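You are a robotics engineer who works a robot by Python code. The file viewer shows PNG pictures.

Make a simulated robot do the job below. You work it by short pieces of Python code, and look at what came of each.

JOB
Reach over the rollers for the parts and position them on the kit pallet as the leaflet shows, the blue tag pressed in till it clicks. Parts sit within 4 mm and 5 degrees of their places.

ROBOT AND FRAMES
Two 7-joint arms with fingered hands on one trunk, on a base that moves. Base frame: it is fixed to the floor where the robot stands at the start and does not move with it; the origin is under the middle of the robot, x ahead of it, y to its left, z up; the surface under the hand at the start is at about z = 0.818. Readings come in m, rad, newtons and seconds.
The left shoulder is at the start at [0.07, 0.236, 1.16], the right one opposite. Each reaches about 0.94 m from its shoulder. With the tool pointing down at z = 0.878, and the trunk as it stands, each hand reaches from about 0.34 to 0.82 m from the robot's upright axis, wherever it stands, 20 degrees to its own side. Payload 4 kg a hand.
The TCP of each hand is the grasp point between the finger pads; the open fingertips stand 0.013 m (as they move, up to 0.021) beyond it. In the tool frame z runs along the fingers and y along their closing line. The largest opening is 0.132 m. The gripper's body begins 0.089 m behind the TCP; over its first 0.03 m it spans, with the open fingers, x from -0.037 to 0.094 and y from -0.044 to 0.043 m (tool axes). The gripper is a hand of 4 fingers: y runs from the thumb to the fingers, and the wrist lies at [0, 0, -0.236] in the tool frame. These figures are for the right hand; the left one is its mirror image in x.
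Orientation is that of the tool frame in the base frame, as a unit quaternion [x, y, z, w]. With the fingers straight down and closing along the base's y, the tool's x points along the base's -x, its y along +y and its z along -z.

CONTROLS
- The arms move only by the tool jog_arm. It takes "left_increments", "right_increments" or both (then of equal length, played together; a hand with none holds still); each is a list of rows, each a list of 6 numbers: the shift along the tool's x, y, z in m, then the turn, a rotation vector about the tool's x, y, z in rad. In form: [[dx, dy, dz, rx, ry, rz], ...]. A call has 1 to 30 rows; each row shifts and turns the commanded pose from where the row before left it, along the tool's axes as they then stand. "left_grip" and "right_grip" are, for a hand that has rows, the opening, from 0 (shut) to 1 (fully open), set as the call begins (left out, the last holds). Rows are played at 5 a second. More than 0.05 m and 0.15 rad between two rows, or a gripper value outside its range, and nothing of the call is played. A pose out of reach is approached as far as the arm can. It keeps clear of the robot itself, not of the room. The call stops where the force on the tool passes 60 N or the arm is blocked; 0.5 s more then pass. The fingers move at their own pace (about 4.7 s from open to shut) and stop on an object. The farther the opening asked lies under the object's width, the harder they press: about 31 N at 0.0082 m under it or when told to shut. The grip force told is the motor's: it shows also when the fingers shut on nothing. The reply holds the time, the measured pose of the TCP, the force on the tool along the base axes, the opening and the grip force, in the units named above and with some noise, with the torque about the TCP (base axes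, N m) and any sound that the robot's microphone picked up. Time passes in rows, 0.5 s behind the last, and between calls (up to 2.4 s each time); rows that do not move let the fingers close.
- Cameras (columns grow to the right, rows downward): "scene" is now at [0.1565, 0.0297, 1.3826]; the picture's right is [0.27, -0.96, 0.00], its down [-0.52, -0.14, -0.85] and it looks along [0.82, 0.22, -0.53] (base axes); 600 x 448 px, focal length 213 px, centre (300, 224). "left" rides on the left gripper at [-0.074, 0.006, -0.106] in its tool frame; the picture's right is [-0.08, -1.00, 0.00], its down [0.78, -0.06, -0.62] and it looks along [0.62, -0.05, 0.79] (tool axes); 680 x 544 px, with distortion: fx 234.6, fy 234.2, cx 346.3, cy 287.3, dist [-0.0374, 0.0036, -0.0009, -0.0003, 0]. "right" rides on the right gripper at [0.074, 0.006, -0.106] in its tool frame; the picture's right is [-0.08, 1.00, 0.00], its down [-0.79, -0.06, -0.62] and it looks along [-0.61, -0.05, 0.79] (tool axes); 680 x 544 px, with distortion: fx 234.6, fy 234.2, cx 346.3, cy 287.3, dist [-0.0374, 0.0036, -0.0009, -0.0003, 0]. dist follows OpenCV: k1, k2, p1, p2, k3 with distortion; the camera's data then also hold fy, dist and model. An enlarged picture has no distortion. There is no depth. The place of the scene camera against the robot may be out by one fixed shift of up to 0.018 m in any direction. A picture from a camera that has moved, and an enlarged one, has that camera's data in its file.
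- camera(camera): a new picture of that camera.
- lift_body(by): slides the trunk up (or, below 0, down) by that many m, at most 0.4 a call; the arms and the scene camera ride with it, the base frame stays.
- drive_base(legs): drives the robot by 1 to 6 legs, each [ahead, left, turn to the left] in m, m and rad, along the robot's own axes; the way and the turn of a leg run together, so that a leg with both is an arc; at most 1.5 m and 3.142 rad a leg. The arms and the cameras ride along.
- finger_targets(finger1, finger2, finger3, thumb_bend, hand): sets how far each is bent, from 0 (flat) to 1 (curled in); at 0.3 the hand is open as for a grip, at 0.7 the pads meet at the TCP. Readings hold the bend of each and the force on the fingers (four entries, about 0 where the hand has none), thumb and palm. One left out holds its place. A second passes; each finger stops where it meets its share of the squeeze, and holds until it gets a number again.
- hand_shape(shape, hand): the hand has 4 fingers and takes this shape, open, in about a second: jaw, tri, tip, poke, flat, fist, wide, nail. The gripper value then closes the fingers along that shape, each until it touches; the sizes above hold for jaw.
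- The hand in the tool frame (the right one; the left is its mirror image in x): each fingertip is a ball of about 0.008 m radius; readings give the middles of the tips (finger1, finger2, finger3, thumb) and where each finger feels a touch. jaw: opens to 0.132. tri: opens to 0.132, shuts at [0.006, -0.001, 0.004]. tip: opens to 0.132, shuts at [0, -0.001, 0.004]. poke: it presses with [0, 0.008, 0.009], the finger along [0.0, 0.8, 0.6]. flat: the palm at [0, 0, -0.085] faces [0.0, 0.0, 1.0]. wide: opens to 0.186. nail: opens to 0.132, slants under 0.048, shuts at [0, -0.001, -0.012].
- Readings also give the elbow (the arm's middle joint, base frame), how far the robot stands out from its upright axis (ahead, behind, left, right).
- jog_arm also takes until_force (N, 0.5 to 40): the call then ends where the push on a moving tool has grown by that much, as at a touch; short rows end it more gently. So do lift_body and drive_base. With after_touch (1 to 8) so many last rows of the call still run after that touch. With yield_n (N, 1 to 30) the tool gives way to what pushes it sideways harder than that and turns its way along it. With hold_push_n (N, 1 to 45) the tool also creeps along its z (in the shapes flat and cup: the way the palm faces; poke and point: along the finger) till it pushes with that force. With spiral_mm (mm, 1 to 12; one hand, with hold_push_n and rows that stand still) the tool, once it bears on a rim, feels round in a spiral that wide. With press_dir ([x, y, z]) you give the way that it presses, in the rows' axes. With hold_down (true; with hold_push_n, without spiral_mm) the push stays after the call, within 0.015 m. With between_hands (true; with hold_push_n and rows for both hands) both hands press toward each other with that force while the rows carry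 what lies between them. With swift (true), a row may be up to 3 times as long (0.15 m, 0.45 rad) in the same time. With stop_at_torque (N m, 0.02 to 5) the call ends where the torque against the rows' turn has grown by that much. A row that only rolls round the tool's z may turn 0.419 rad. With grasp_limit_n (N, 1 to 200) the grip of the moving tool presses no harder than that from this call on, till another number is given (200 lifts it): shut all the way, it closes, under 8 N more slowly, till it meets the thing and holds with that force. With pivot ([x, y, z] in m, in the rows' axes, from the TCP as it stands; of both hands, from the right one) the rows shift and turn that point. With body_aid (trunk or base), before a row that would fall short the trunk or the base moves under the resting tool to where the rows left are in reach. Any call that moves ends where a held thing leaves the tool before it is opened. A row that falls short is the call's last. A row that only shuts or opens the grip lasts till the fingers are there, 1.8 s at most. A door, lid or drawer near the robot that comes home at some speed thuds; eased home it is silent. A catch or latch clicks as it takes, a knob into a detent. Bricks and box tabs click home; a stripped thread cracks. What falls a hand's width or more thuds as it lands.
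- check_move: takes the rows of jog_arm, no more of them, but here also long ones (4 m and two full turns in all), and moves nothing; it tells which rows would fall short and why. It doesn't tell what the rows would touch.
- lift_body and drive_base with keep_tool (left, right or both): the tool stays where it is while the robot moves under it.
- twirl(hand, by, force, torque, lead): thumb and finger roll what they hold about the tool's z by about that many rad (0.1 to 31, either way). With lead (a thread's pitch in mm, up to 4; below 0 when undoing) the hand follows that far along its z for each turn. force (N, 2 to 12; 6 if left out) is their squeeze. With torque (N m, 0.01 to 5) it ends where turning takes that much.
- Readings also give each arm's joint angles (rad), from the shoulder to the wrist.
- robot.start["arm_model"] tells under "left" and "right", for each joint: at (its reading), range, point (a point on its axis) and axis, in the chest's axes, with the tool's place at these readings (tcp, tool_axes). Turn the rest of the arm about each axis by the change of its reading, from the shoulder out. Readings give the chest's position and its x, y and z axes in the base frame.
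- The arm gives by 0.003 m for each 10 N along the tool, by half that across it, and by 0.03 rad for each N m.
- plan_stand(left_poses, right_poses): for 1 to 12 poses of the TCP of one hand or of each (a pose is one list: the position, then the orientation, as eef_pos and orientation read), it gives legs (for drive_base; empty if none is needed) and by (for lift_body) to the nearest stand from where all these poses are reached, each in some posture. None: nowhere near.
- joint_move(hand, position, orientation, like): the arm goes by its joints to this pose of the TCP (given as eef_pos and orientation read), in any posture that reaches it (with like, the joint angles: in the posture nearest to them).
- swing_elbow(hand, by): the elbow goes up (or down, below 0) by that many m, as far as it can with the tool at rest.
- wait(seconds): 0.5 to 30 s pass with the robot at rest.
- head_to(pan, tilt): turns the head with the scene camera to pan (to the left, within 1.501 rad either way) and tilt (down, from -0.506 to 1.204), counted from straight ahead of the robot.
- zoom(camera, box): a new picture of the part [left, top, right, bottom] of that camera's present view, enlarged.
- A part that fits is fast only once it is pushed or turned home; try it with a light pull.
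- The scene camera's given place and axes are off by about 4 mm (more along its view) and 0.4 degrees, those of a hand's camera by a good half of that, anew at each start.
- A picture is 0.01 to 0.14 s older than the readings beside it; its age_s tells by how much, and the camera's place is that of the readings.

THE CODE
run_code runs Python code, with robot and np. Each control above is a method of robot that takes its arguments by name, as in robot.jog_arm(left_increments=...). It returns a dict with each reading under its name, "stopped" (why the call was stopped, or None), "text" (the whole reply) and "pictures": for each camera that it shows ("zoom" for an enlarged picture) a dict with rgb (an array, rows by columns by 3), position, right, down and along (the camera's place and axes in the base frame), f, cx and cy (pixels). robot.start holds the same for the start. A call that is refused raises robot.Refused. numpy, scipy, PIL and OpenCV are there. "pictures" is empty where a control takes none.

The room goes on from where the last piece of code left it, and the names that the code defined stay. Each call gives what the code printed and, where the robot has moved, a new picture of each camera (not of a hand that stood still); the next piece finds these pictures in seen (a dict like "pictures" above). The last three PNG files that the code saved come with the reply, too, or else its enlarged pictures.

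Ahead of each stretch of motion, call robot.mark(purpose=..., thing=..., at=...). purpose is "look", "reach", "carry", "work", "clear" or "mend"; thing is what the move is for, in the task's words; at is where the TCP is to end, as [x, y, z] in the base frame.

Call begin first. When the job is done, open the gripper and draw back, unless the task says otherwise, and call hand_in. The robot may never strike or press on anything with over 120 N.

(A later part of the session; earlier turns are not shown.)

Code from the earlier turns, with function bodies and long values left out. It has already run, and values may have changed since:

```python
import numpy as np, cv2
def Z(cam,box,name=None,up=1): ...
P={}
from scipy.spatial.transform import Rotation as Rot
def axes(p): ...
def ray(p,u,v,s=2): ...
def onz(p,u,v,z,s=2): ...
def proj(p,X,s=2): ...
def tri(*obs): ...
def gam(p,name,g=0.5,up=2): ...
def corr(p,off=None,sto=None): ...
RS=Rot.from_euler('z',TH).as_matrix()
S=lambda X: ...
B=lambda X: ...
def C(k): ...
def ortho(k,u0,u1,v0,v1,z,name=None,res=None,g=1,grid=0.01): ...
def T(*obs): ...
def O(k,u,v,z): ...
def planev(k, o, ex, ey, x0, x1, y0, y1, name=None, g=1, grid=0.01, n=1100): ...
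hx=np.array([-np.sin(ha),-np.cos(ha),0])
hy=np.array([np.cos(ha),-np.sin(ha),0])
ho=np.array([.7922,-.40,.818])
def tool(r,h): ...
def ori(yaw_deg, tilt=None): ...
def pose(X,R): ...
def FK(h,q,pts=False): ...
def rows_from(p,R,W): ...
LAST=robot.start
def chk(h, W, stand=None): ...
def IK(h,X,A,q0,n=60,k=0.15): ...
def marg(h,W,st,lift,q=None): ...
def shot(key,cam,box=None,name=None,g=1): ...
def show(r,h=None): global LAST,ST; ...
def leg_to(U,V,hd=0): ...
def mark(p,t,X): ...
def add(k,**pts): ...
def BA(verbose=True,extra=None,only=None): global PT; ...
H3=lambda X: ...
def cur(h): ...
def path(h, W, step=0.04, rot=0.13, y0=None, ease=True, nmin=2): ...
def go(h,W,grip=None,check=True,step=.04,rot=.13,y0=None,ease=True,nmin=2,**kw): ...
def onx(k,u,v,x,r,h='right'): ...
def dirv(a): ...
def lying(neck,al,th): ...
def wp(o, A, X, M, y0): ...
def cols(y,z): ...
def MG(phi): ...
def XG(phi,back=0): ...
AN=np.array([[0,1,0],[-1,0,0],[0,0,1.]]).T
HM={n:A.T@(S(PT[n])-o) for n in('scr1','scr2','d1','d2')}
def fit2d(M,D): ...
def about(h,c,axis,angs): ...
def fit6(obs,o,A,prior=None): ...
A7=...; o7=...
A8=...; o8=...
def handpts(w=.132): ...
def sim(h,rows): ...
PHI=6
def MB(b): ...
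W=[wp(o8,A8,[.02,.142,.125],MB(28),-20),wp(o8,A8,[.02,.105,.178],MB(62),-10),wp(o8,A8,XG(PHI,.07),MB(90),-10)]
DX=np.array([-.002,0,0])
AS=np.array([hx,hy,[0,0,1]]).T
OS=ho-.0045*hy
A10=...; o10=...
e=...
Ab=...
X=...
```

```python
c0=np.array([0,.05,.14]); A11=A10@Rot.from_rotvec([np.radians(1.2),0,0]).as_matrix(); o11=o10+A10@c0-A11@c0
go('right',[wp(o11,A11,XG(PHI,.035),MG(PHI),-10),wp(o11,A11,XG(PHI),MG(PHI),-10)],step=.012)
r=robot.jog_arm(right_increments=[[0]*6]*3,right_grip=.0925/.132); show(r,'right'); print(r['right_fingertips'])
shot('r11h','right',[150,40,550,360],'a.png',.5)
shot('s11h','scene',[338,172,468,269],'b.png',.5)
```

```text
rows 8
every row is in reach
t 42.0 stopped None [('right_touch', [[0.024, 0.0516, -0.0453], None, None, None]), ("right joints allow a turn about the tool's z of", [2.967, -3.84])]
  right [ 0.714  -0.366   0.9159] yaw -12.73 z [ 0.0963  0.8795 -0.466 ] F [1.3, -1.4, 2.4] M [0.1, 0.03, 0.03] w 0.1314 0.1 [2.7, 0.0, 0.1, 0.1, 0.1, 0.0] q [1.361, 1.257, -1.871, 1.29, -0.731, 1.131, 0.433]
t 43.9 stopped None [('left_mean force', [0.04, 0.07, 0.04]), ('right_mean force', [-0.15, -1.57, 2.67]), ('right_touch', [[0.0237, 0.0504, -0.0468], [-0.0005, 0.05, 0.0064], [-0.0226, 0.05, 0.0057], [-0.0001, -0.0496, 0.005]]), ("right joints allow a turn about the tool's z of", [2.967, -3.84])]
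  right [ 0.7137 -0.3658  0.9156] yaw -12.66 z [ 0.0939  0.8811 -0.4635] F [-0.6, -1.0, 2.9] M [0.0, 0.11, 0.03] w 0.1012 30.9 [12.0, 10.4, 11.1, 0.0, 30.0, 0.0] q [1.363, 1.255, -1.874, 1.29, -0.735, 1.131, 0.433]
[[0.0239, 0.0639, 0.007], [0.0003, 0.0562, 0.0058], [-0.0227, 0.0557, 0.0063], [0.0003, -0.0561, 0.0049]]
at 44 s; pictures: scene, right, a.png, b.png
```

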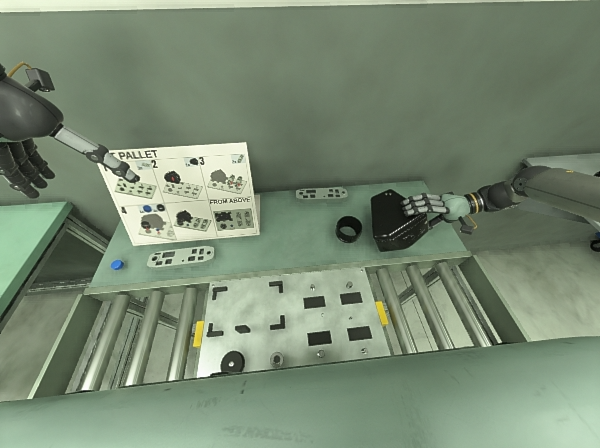

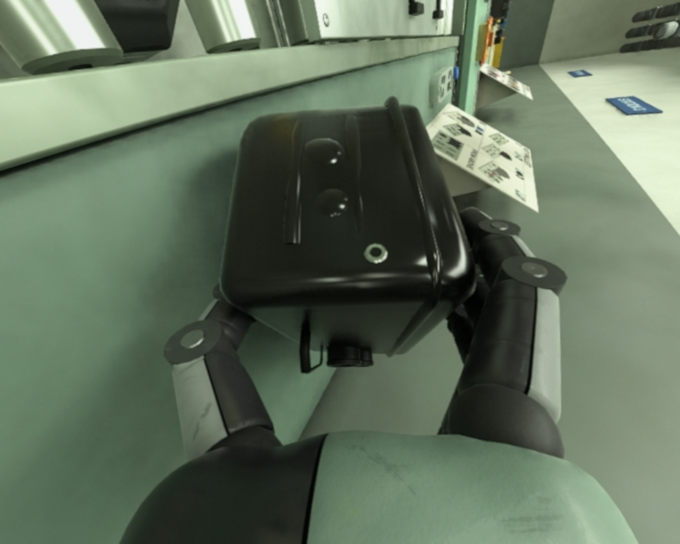

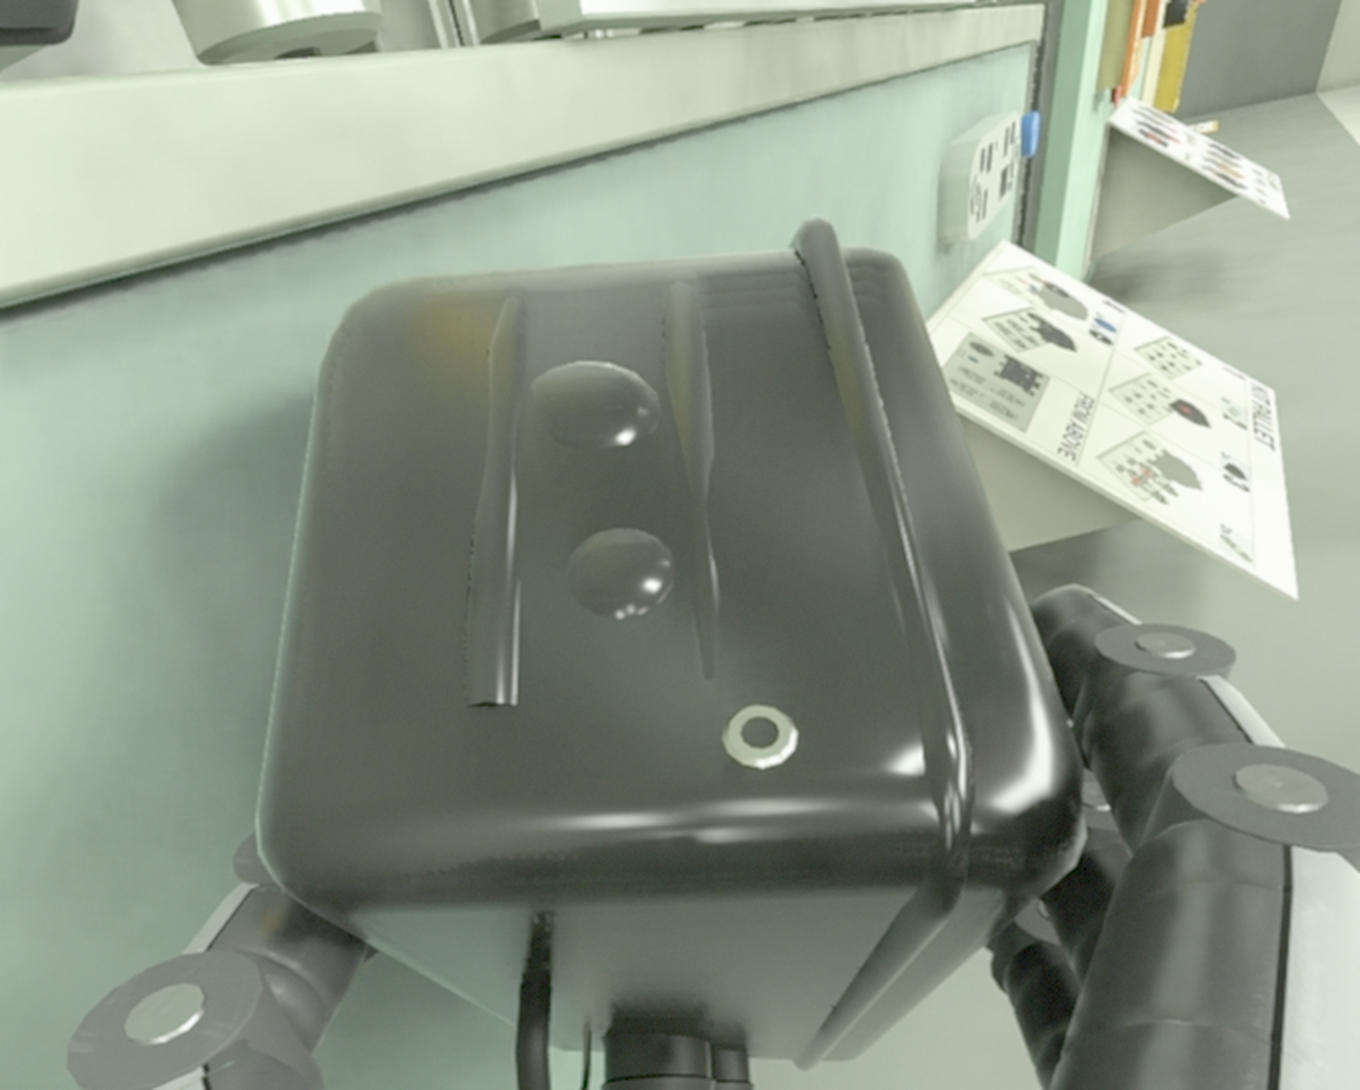

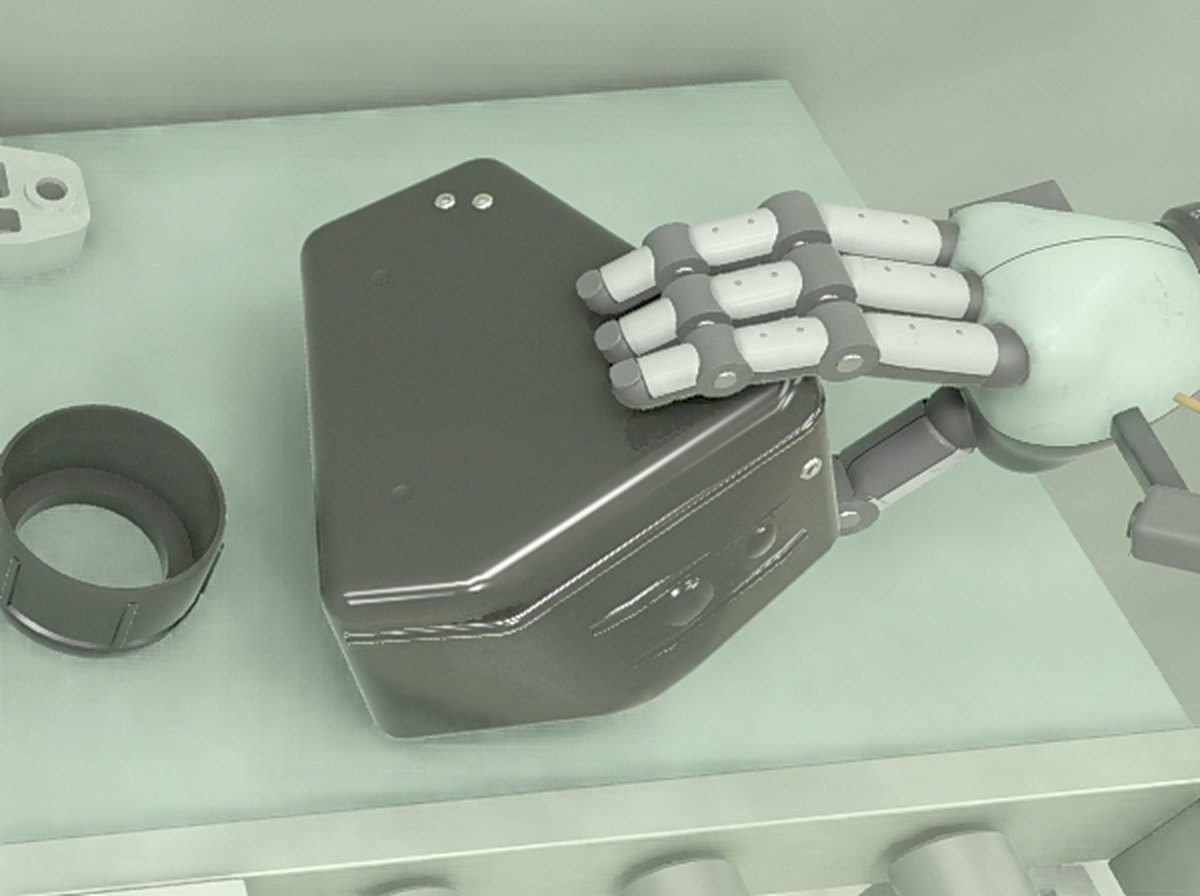

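```python
pT,RT=tool(LAST,'right'); cT=C('r11h'); CP=RT.inv().apply(cT['position']-pT); CA=RT.inv().as_matrix()@axes(cT)
def tx(k,u,v,x):
    p=P[k]; o,d=ray(p,u,v); d=CA@(axes(p).T@d); return (CP+d*(x-CP[0])/d[0])*1000
print('open',tx('r10h',1253,640,.0322),tx('r10h',1331,797,.0327),'th',tx('r10h',152,861,.01),tx('r10h',149,1021,.0107))
print('now ',tx('r11h',1165,645,.0322),tx('r11h',1279,789,.0327),'th',tx('r11h',164,1013,.0107))
print('100 ',tx('r3h',1254,598,.0322),tx('r0',2*542,2*271,.0327),'th',tx('r3h',232,832,.01),tx('r3h',68,1041,.0107))
print('74  ',tx('r8h',1092,613,.0322),tx('r8h',1276,752,.0327),'th',tx('r8h',345,807,.01),tx('r8h',169,977,.0107))
print('27  ',tx('r4h',1025,597,.0322),tx('r4h',1268,738,.0327),'th',tx('r4h',460,810,.01),tx('r4h',223,979,.0107))
o12,A12=fit6([('r11h','eye',760,736),('r11h','rib',493,704),('r11h','rib0',511,298),('s11h','eye',811,468),('s11h','rib',806,535),('s11h','rib0',633,669)],o11,A11)
print(np.degrees(np.arcsin(A12[2])),A12.T@(S(pT)-o12),A12.T@RS.T@RT.as_matrix())
```

```text
open [ 32.2     70.487  -13.7692] [ 32.7     59.1892 -45.5749] th [ 10.     -71.2246 -11.8462] [ 10.7    -56.4506 -43.0313]
now  [ 32.2     65.7843 -12.4454] [ 32.7     59.0557 -46.0102] th [ 10.7    -62.0223 -46.858 ]
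100  [ 32.2     62.487  -13.1394] [ 32.7     61.1668 -46.8323] th [ 10.     -60.6569 -13.2815] [ 10.7    -63.2296 -47.7446]
74   [ 32.2     56.73   -11.5447] [ 32.7     58.9401 -45.5084] th [ 10.     -51.3012 -13.3216] [ 10.7    -61.4103 -46.528 ]
27   [32.2    39.3339 -8.5271] [ 32.7     50.0274 -40.7633] th [ 10.     -30.736  -11.7654] [ 10.7    -50.3256 -40.4161]
res [ 2.8 -0.2 -2.7  0.9  1.8  1.5 -4.2  4.6 -2.   2.5  5.6 -0.3]
[-0.2163 60.1315 29.8675] [0.0121 0.0507 0.1121] [[-0.991  -0.0204 -0.1319]
 [-0.0251  0.9991  0.0339]
 [ 0.1311  0.0369 -0.9907]]
at 44 s; pictures: none, as the robot has not moved
```

```python
r=robot.jog_arm(right_increments=[[0,.0015,0,0,0,0],[0,.0015,0,0,0,0],[0]*6,[0]*6],right_grip=.112/.132); show(r,'right'); print(r['right_fingertips'])
r=robot.jog_arm(right_increments=[[0]*6,[0,-.001,0,0,0,0],[0,-.001,0,0,0,0],[0]*6,[0]*6,[0]*6],right_grip=.0915/.132); show(r,'right'); print(r['right_fingertips'])
shot('r12h','right',[150,40,550,360],'a.png',.5)
```

```text
t 45.2 stopped None [('left_mean force', [0.08, -0.28, 0.47]), ('right_mean force', [0.26, -1.23, 0.59]), ('right_touch', [[0.0237, 0.0475, -0.0449], None, None, [-0.0005, -0.0523, -0.0306]]), ("right joints allow a turn about the tool's z of", [2.967, -3.84])]
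  right [ 0.7147 -0.3628  0.9184] yaw -12.96 z [ 0.0979  0.8815 -0.462 ] F [1.0, -0.5, 1.2] M [0.05, 0.07, 0.02] w 0.1119 0.0 [3.0, 0.0, 0.0, 0.1, 1.4, 0.0] q [1.363, 1.264, -1.864, 1.306, -0.735, 1.121, 0.442]
[[0.0226, 0.072, 0.0071], [-0.0009, 0.0594, 0.0055], [-0.0226, 0.0602, 0.0061], [-0.0006, -0.0634, 0.0057]]
t 47.5 stopped None [('left_mean force', [0.1, -0.04, 0.01]), ('right_mean force', [0.1, 0.57, 1.78]), ('right_touch', [[0.0242, 0.0496, -0.0461], [-0.0002, 0.0486, 0.0043], [-0.0236, 0.0487, 0.0052], [0.0009, -0.0504, 0.0039]]), ("right joints allow a turn about the tool's z of", [2.967, -3.84])]
  right [ 0.7141 -0.3636  0.915 ] yaw -12.62 z [ 0.0983  0.8805 -0.4637] F [-0.2, 0.7, 3.3] M [0.09, -0.01, -0.01] w 0.1026 16.8 [3.3, 5.6, 5.7, 0.1, 12.0, 0.0] q [1.356, 1.26, -1.864, 1.299, -0.73, 1.126, 0.438]
[[0.0225, 0.0662, 0.0068], [-0.0004, 0.0547, 0.0049], [-0.0225, 0.0549, 0.0043], [-0.0004, -0.0579, 0.0031]]
at 47 s; pictures: scene, a.png
```

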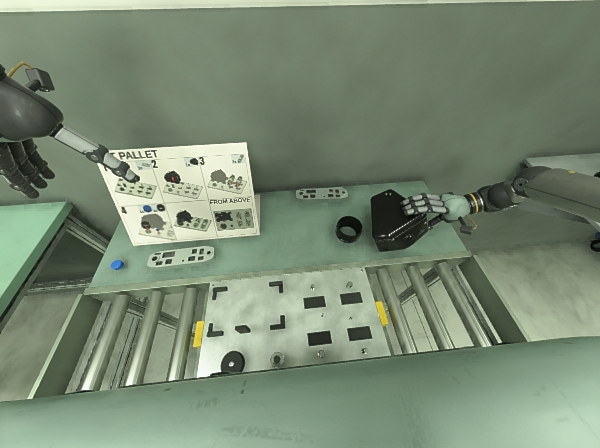

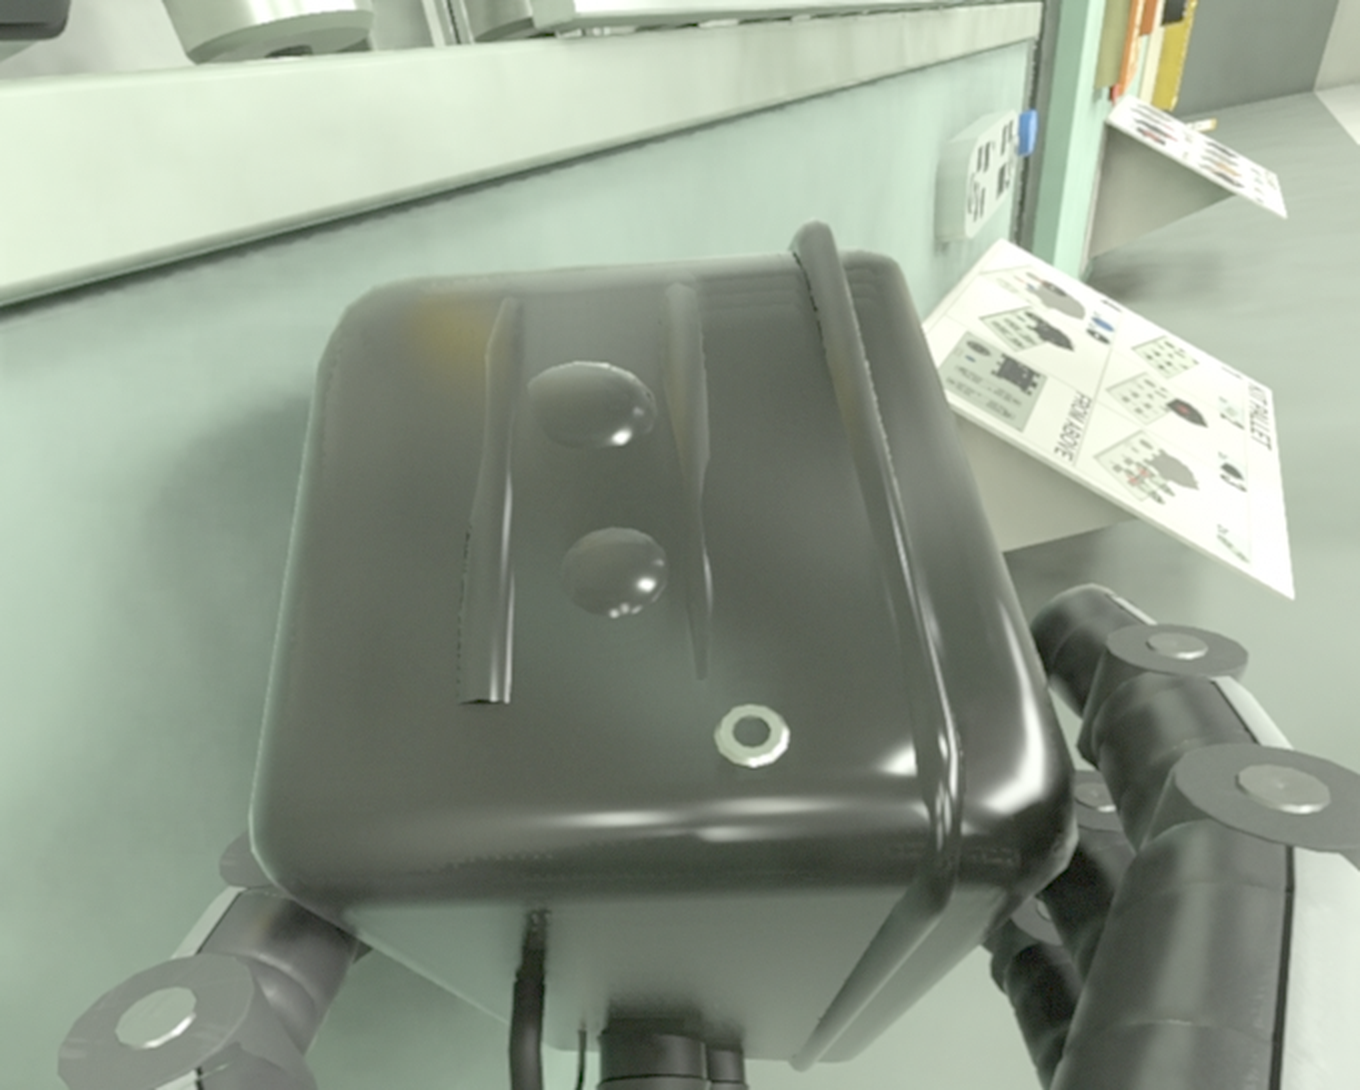

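```python
p,R=tool(LAST,'right'); up=list(R.inv().apply([0,0,.003]))+[0,0,0]
r=robot.jog_arm(right_increments=[[0]*6]*2+[up]*4+[[0]*6]*3); show(r,'right'); print(r['right_fingertips'])
shot('r13h','right',[150,40,550,360],'a.png',.5)
```

```text
t 49.8 stopped None [('left_mean force', [0.04, 0.22, 0.27]), ('right_mean force', [-0.04, 0.47, -4.39]), ('right_touch', [[0.0241, 0.0498, -0.0464], [-0.0001, 0.0495, 0.0063], [-0.023, 0.049, 0.0063], [-0.0001, -0.0517, 0.0039]]), ("right joints allow a turn about the tool's z of", [2.967, -3.84])]
  right [ 0.7138 -0.3635  0.9271] yaw -11.93 z [ 0.0991  0.8777 -0.4689] F [-0.2, -0.2, -4.1] M [-0.17, -0.01, 0.01] w 0.0986 27.0 [3.8, 10.3, 10.5, 0.0, 28.9, 0.1] q [1.384, 1.283, -1.857, 1.33, -0.757, 1.108, 0.438]
[[0.0232, 0.0614, 0.0071], [0.0006, 0.0542, 0.0061], [-0.0236, 0.0543, 0.0051], [-0.0012, -0.0578, 0.0039]]
at 50 s; pictures: scene, right, a.png
```

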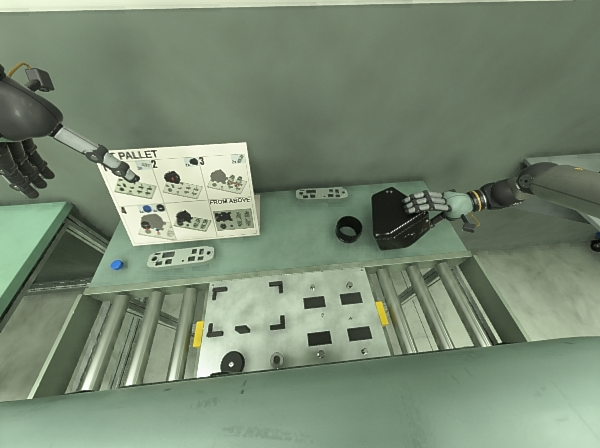

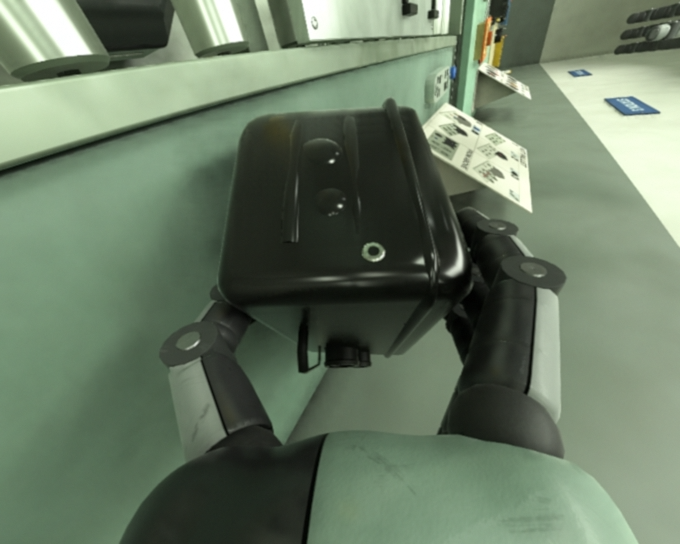

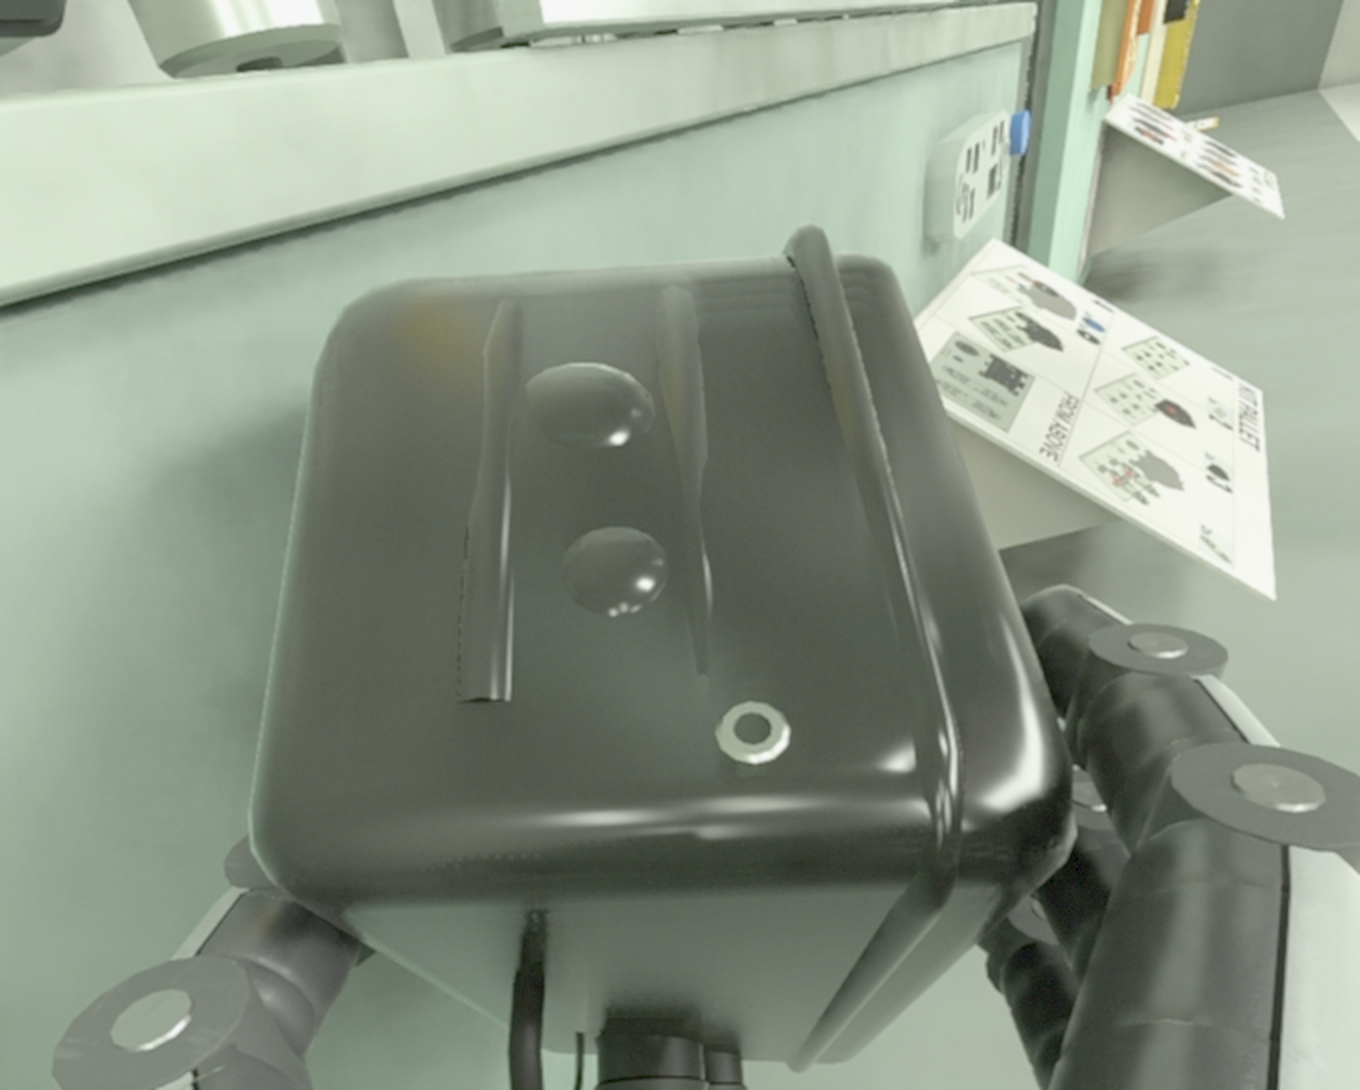

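```python
o13,A13=fit6([('r13h','eye',753,733),('r13h','rib',485,700),('r13h','rib0',507,301)],o12+[0,0,.012],A12)
p,R=tool(LAST,'right'); print(A13.T@(S(p)-o13),A13.T@RS.T@R.as_matrix())
XH=np.array([.012,.0515,.112]); MH=MG(7)
def hpose(o,al,th):
    A=Rot.from_rotvec(-np.radians(th)*dirv(al+90)).as_matrix()@np.array([dirv(al+90),[0,0,1],dirv(al)]).T
    return np.array(o),A
W=[wp(*hpose([.725,-.335,.833],-101,60),XH,MH,-10),wp(*hpose([.73,-.375,.833],-98,90),XH,MH,-10)]
for w in W: print(w)
go('right',W,step=.015,rot=.08); print(LAST['right_fingertips'])
shot('r14h','right',[150,40,550,360],'a.png',.5)
shot('s14h','scene',[338,172,468,269],'b.png',.5)
```

```text
res [-0. -0. -0. -0. -0. -0.]
[0.0114 0.0528 0.112 ] [[-0.9903 -0.0386 -0.1337]
 [-0.0454  0.9978  0.048 ]
 [ 0.1316  0.0536 -0.9899]]
(array([ 0.7346, -0.3485,  0.9557]), np.float64(-9.122187240376462), array([30.695 ,  1.4997,  0.    ]))
(array([ 0.7491, -0.3257,  0.945 ]), np.float64(-7.999999999999998), array([0.9742, 6.9319, 0.    ]))
rows 16
every row is in reach
t 53.6 stopped None [('right_touch', [[0.0241, 0.0507, -0.046], [-0.0004, 0.0498, 0.0068], [-0.0237, 0.0494, 0.0051], [0.0001, -0.0509, 0.0037]]), ("right joints allow a turn about the tool's z of", [2.094, -3.84])]
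  right [ 0.7496 -0.3242  0.9469] yaw -7.99 z [-0.1229  0.0166 -0.9923] F [0.0, 0.2, -4.8] M [0.03, 0.04, -0.02] w 0.0993 28.3 [2.8, 11.6, 11.4, 0.0, 26.0, 0.1] q [1.92, 0.798, -2.161, 1.58, -1.316, 0.332, 0.857]
[[0.0226, 0.0642, 0.0066], [0.0002, 0.0546, 0.0056], [-0.0236, 0.0543, 0.0051], [-0.0012, -0.0578, 0.0039]]
at 54 s; pictures: scene, right, a.png, b.png
```

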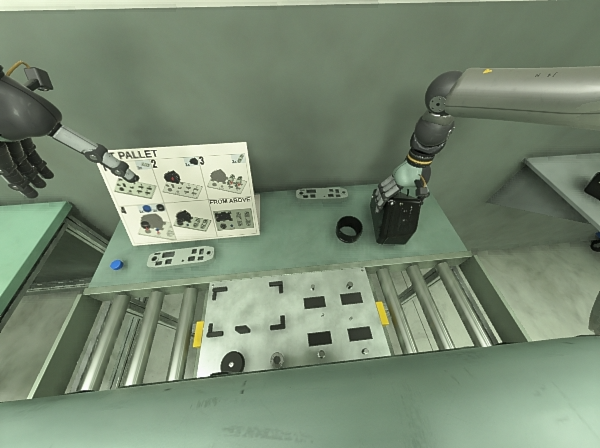

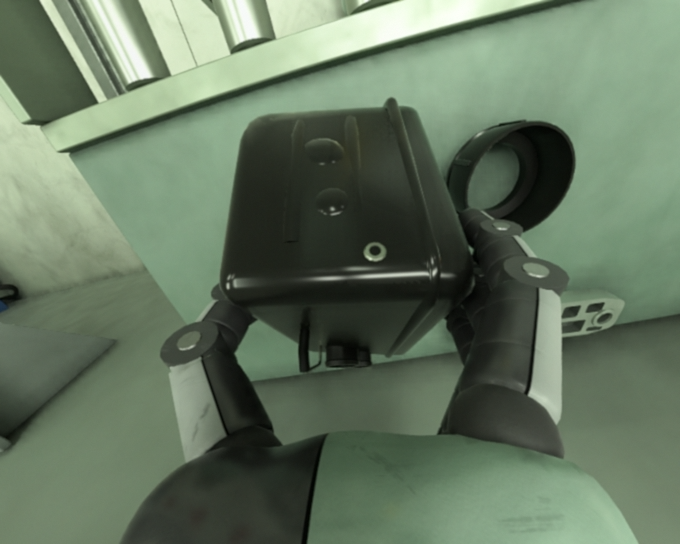

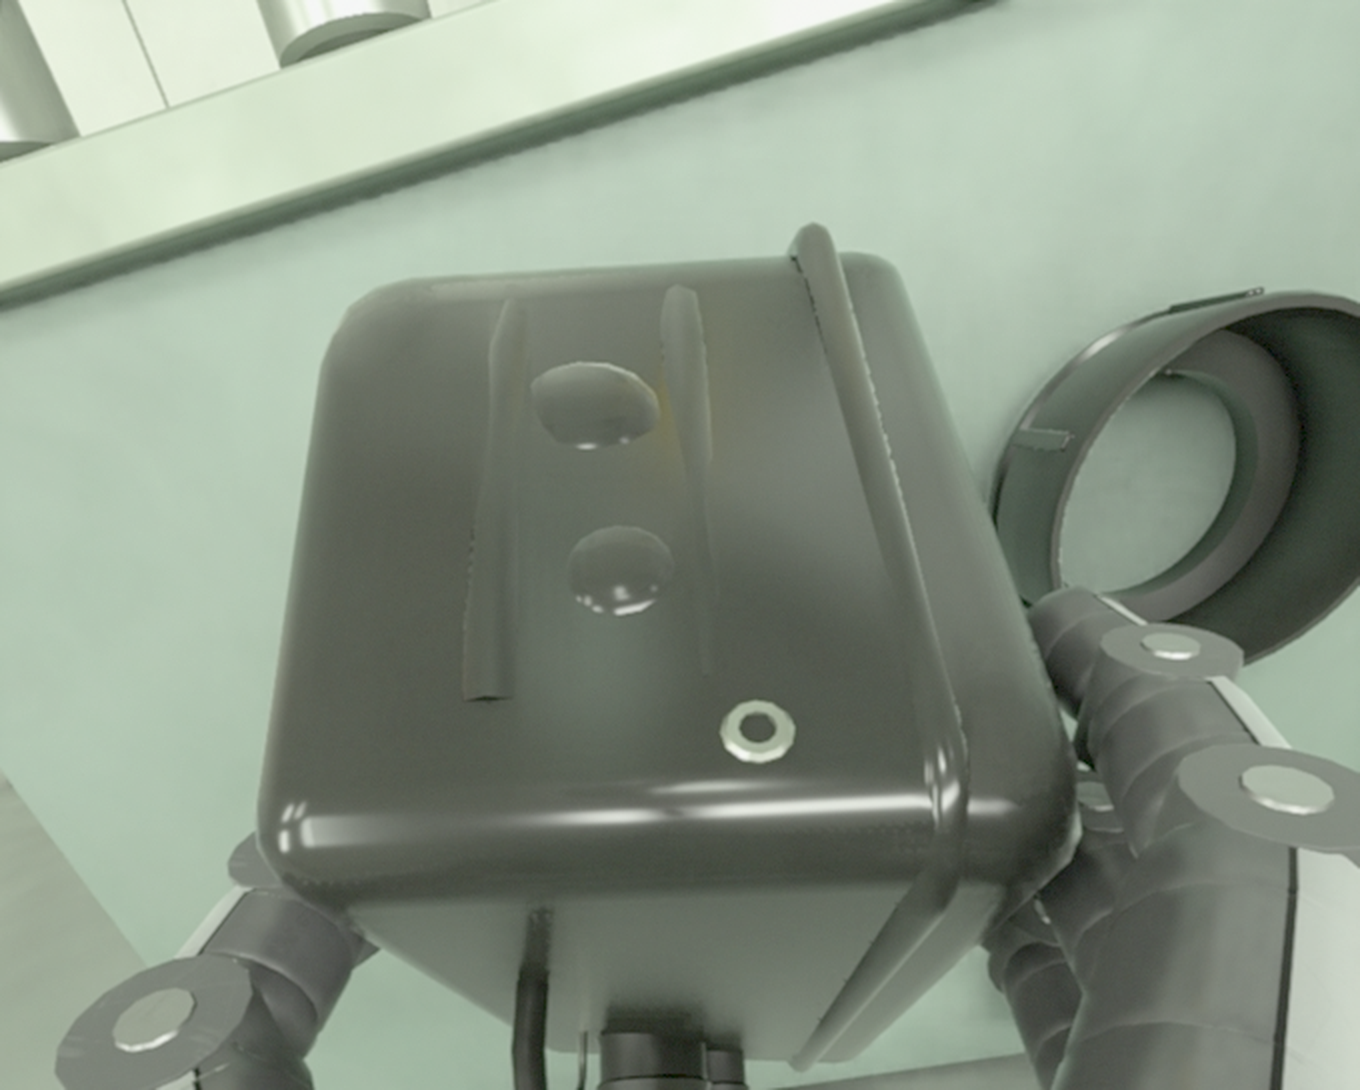

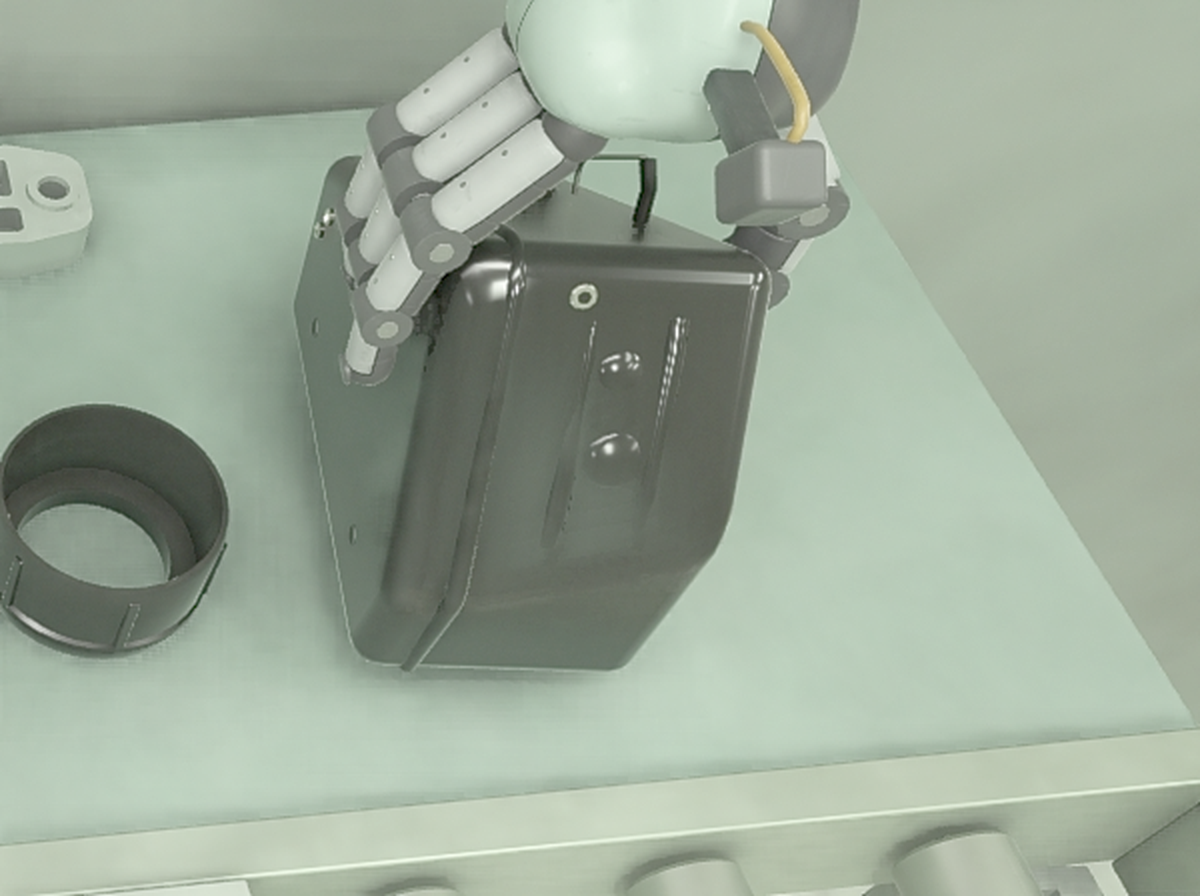

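```python
print([S(PT[n]) for n in('sFL','sFR','sNL','sNR')])
dN=(S(PT['sFL'])+S(PT['sNR']))/2-np.array([(.594+.3466)/2,(.251-.196)/2,.8343]); print(dN)
ON=np.array([.5702,.1345,.8342])+dN
wF=wp(ON,AN,XH,MH,90); wA=wp(ON+[.004,0,.066],AN,XH,MH,90)
def hw(X,al):
    A=hpose([0,0,0],al,90)[1]; return wp(np.array(X)-A@XH,A,XH,MH,al+90)
W=[hw([.735,-.318,.995],-93),hw([.67,-.22,1.02],-70),hw([.55,.06,1.022],-15),wA]
print(chk('right',[(w[0],ori(w[1],w[2])) for w in W+[wF]])['text'])
mark('carry','housing (black part)',wF[0])
go('right',W,step=.0225,rot=.09)
shot('r15h','right',[150,40,550,360],'a.png',.5)
shot('s15h','scene',[150,215,330,385],'b.png',.5)
shot('l15h','left',[370,150,640,366],'c.png',.5)
```

```text
[array([0.5941, 0.25  , 0.8349]), array([ 0.5941, -0.1974,  0.8348]), array([0.3465, 0.2501, 0.8347]), array([ 0.3465, -0.197 ,  0.8347])]
[-0.     -0.001   0.0005]
every row is in reach
right fingertips at the last pose, as now bent (base frame): [[0.409, 0.232, 0.942], [0.411, 0.257, 0.94], [0.407, 0.279, 0.938], [0.52, 0.286, 0.943]]
rows 27
every row is in reach
t 59.5 stopped None [('right_touch', [[0.0238, 0.0504, -0.0462], [-0.0003, 0.0502, 0.0061], [-0.0227, 0.0496, 0.0061], [-0.0001, -0.0504, 0.0042]]), ("right joints allow a turn about the tool's z of", [2.443, -0.698])]
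  right [0.5219 0.1456 1.0135] yaw 89.64 z [ 0.0031 -0.1158 -0.9933] F [0.0, 0.2, -4.0] M [0.01, -0.01, -0.01] w 0.099 28.7 [0.9, 12.5, 12.2, 0.0, 25.8, 0.0] q [2.128, -0.305, -1.765, 1.852, -1.171, 0.468, 0.588]
at 60 s; pictures: scene, right, a.png, b.png, c.png
```

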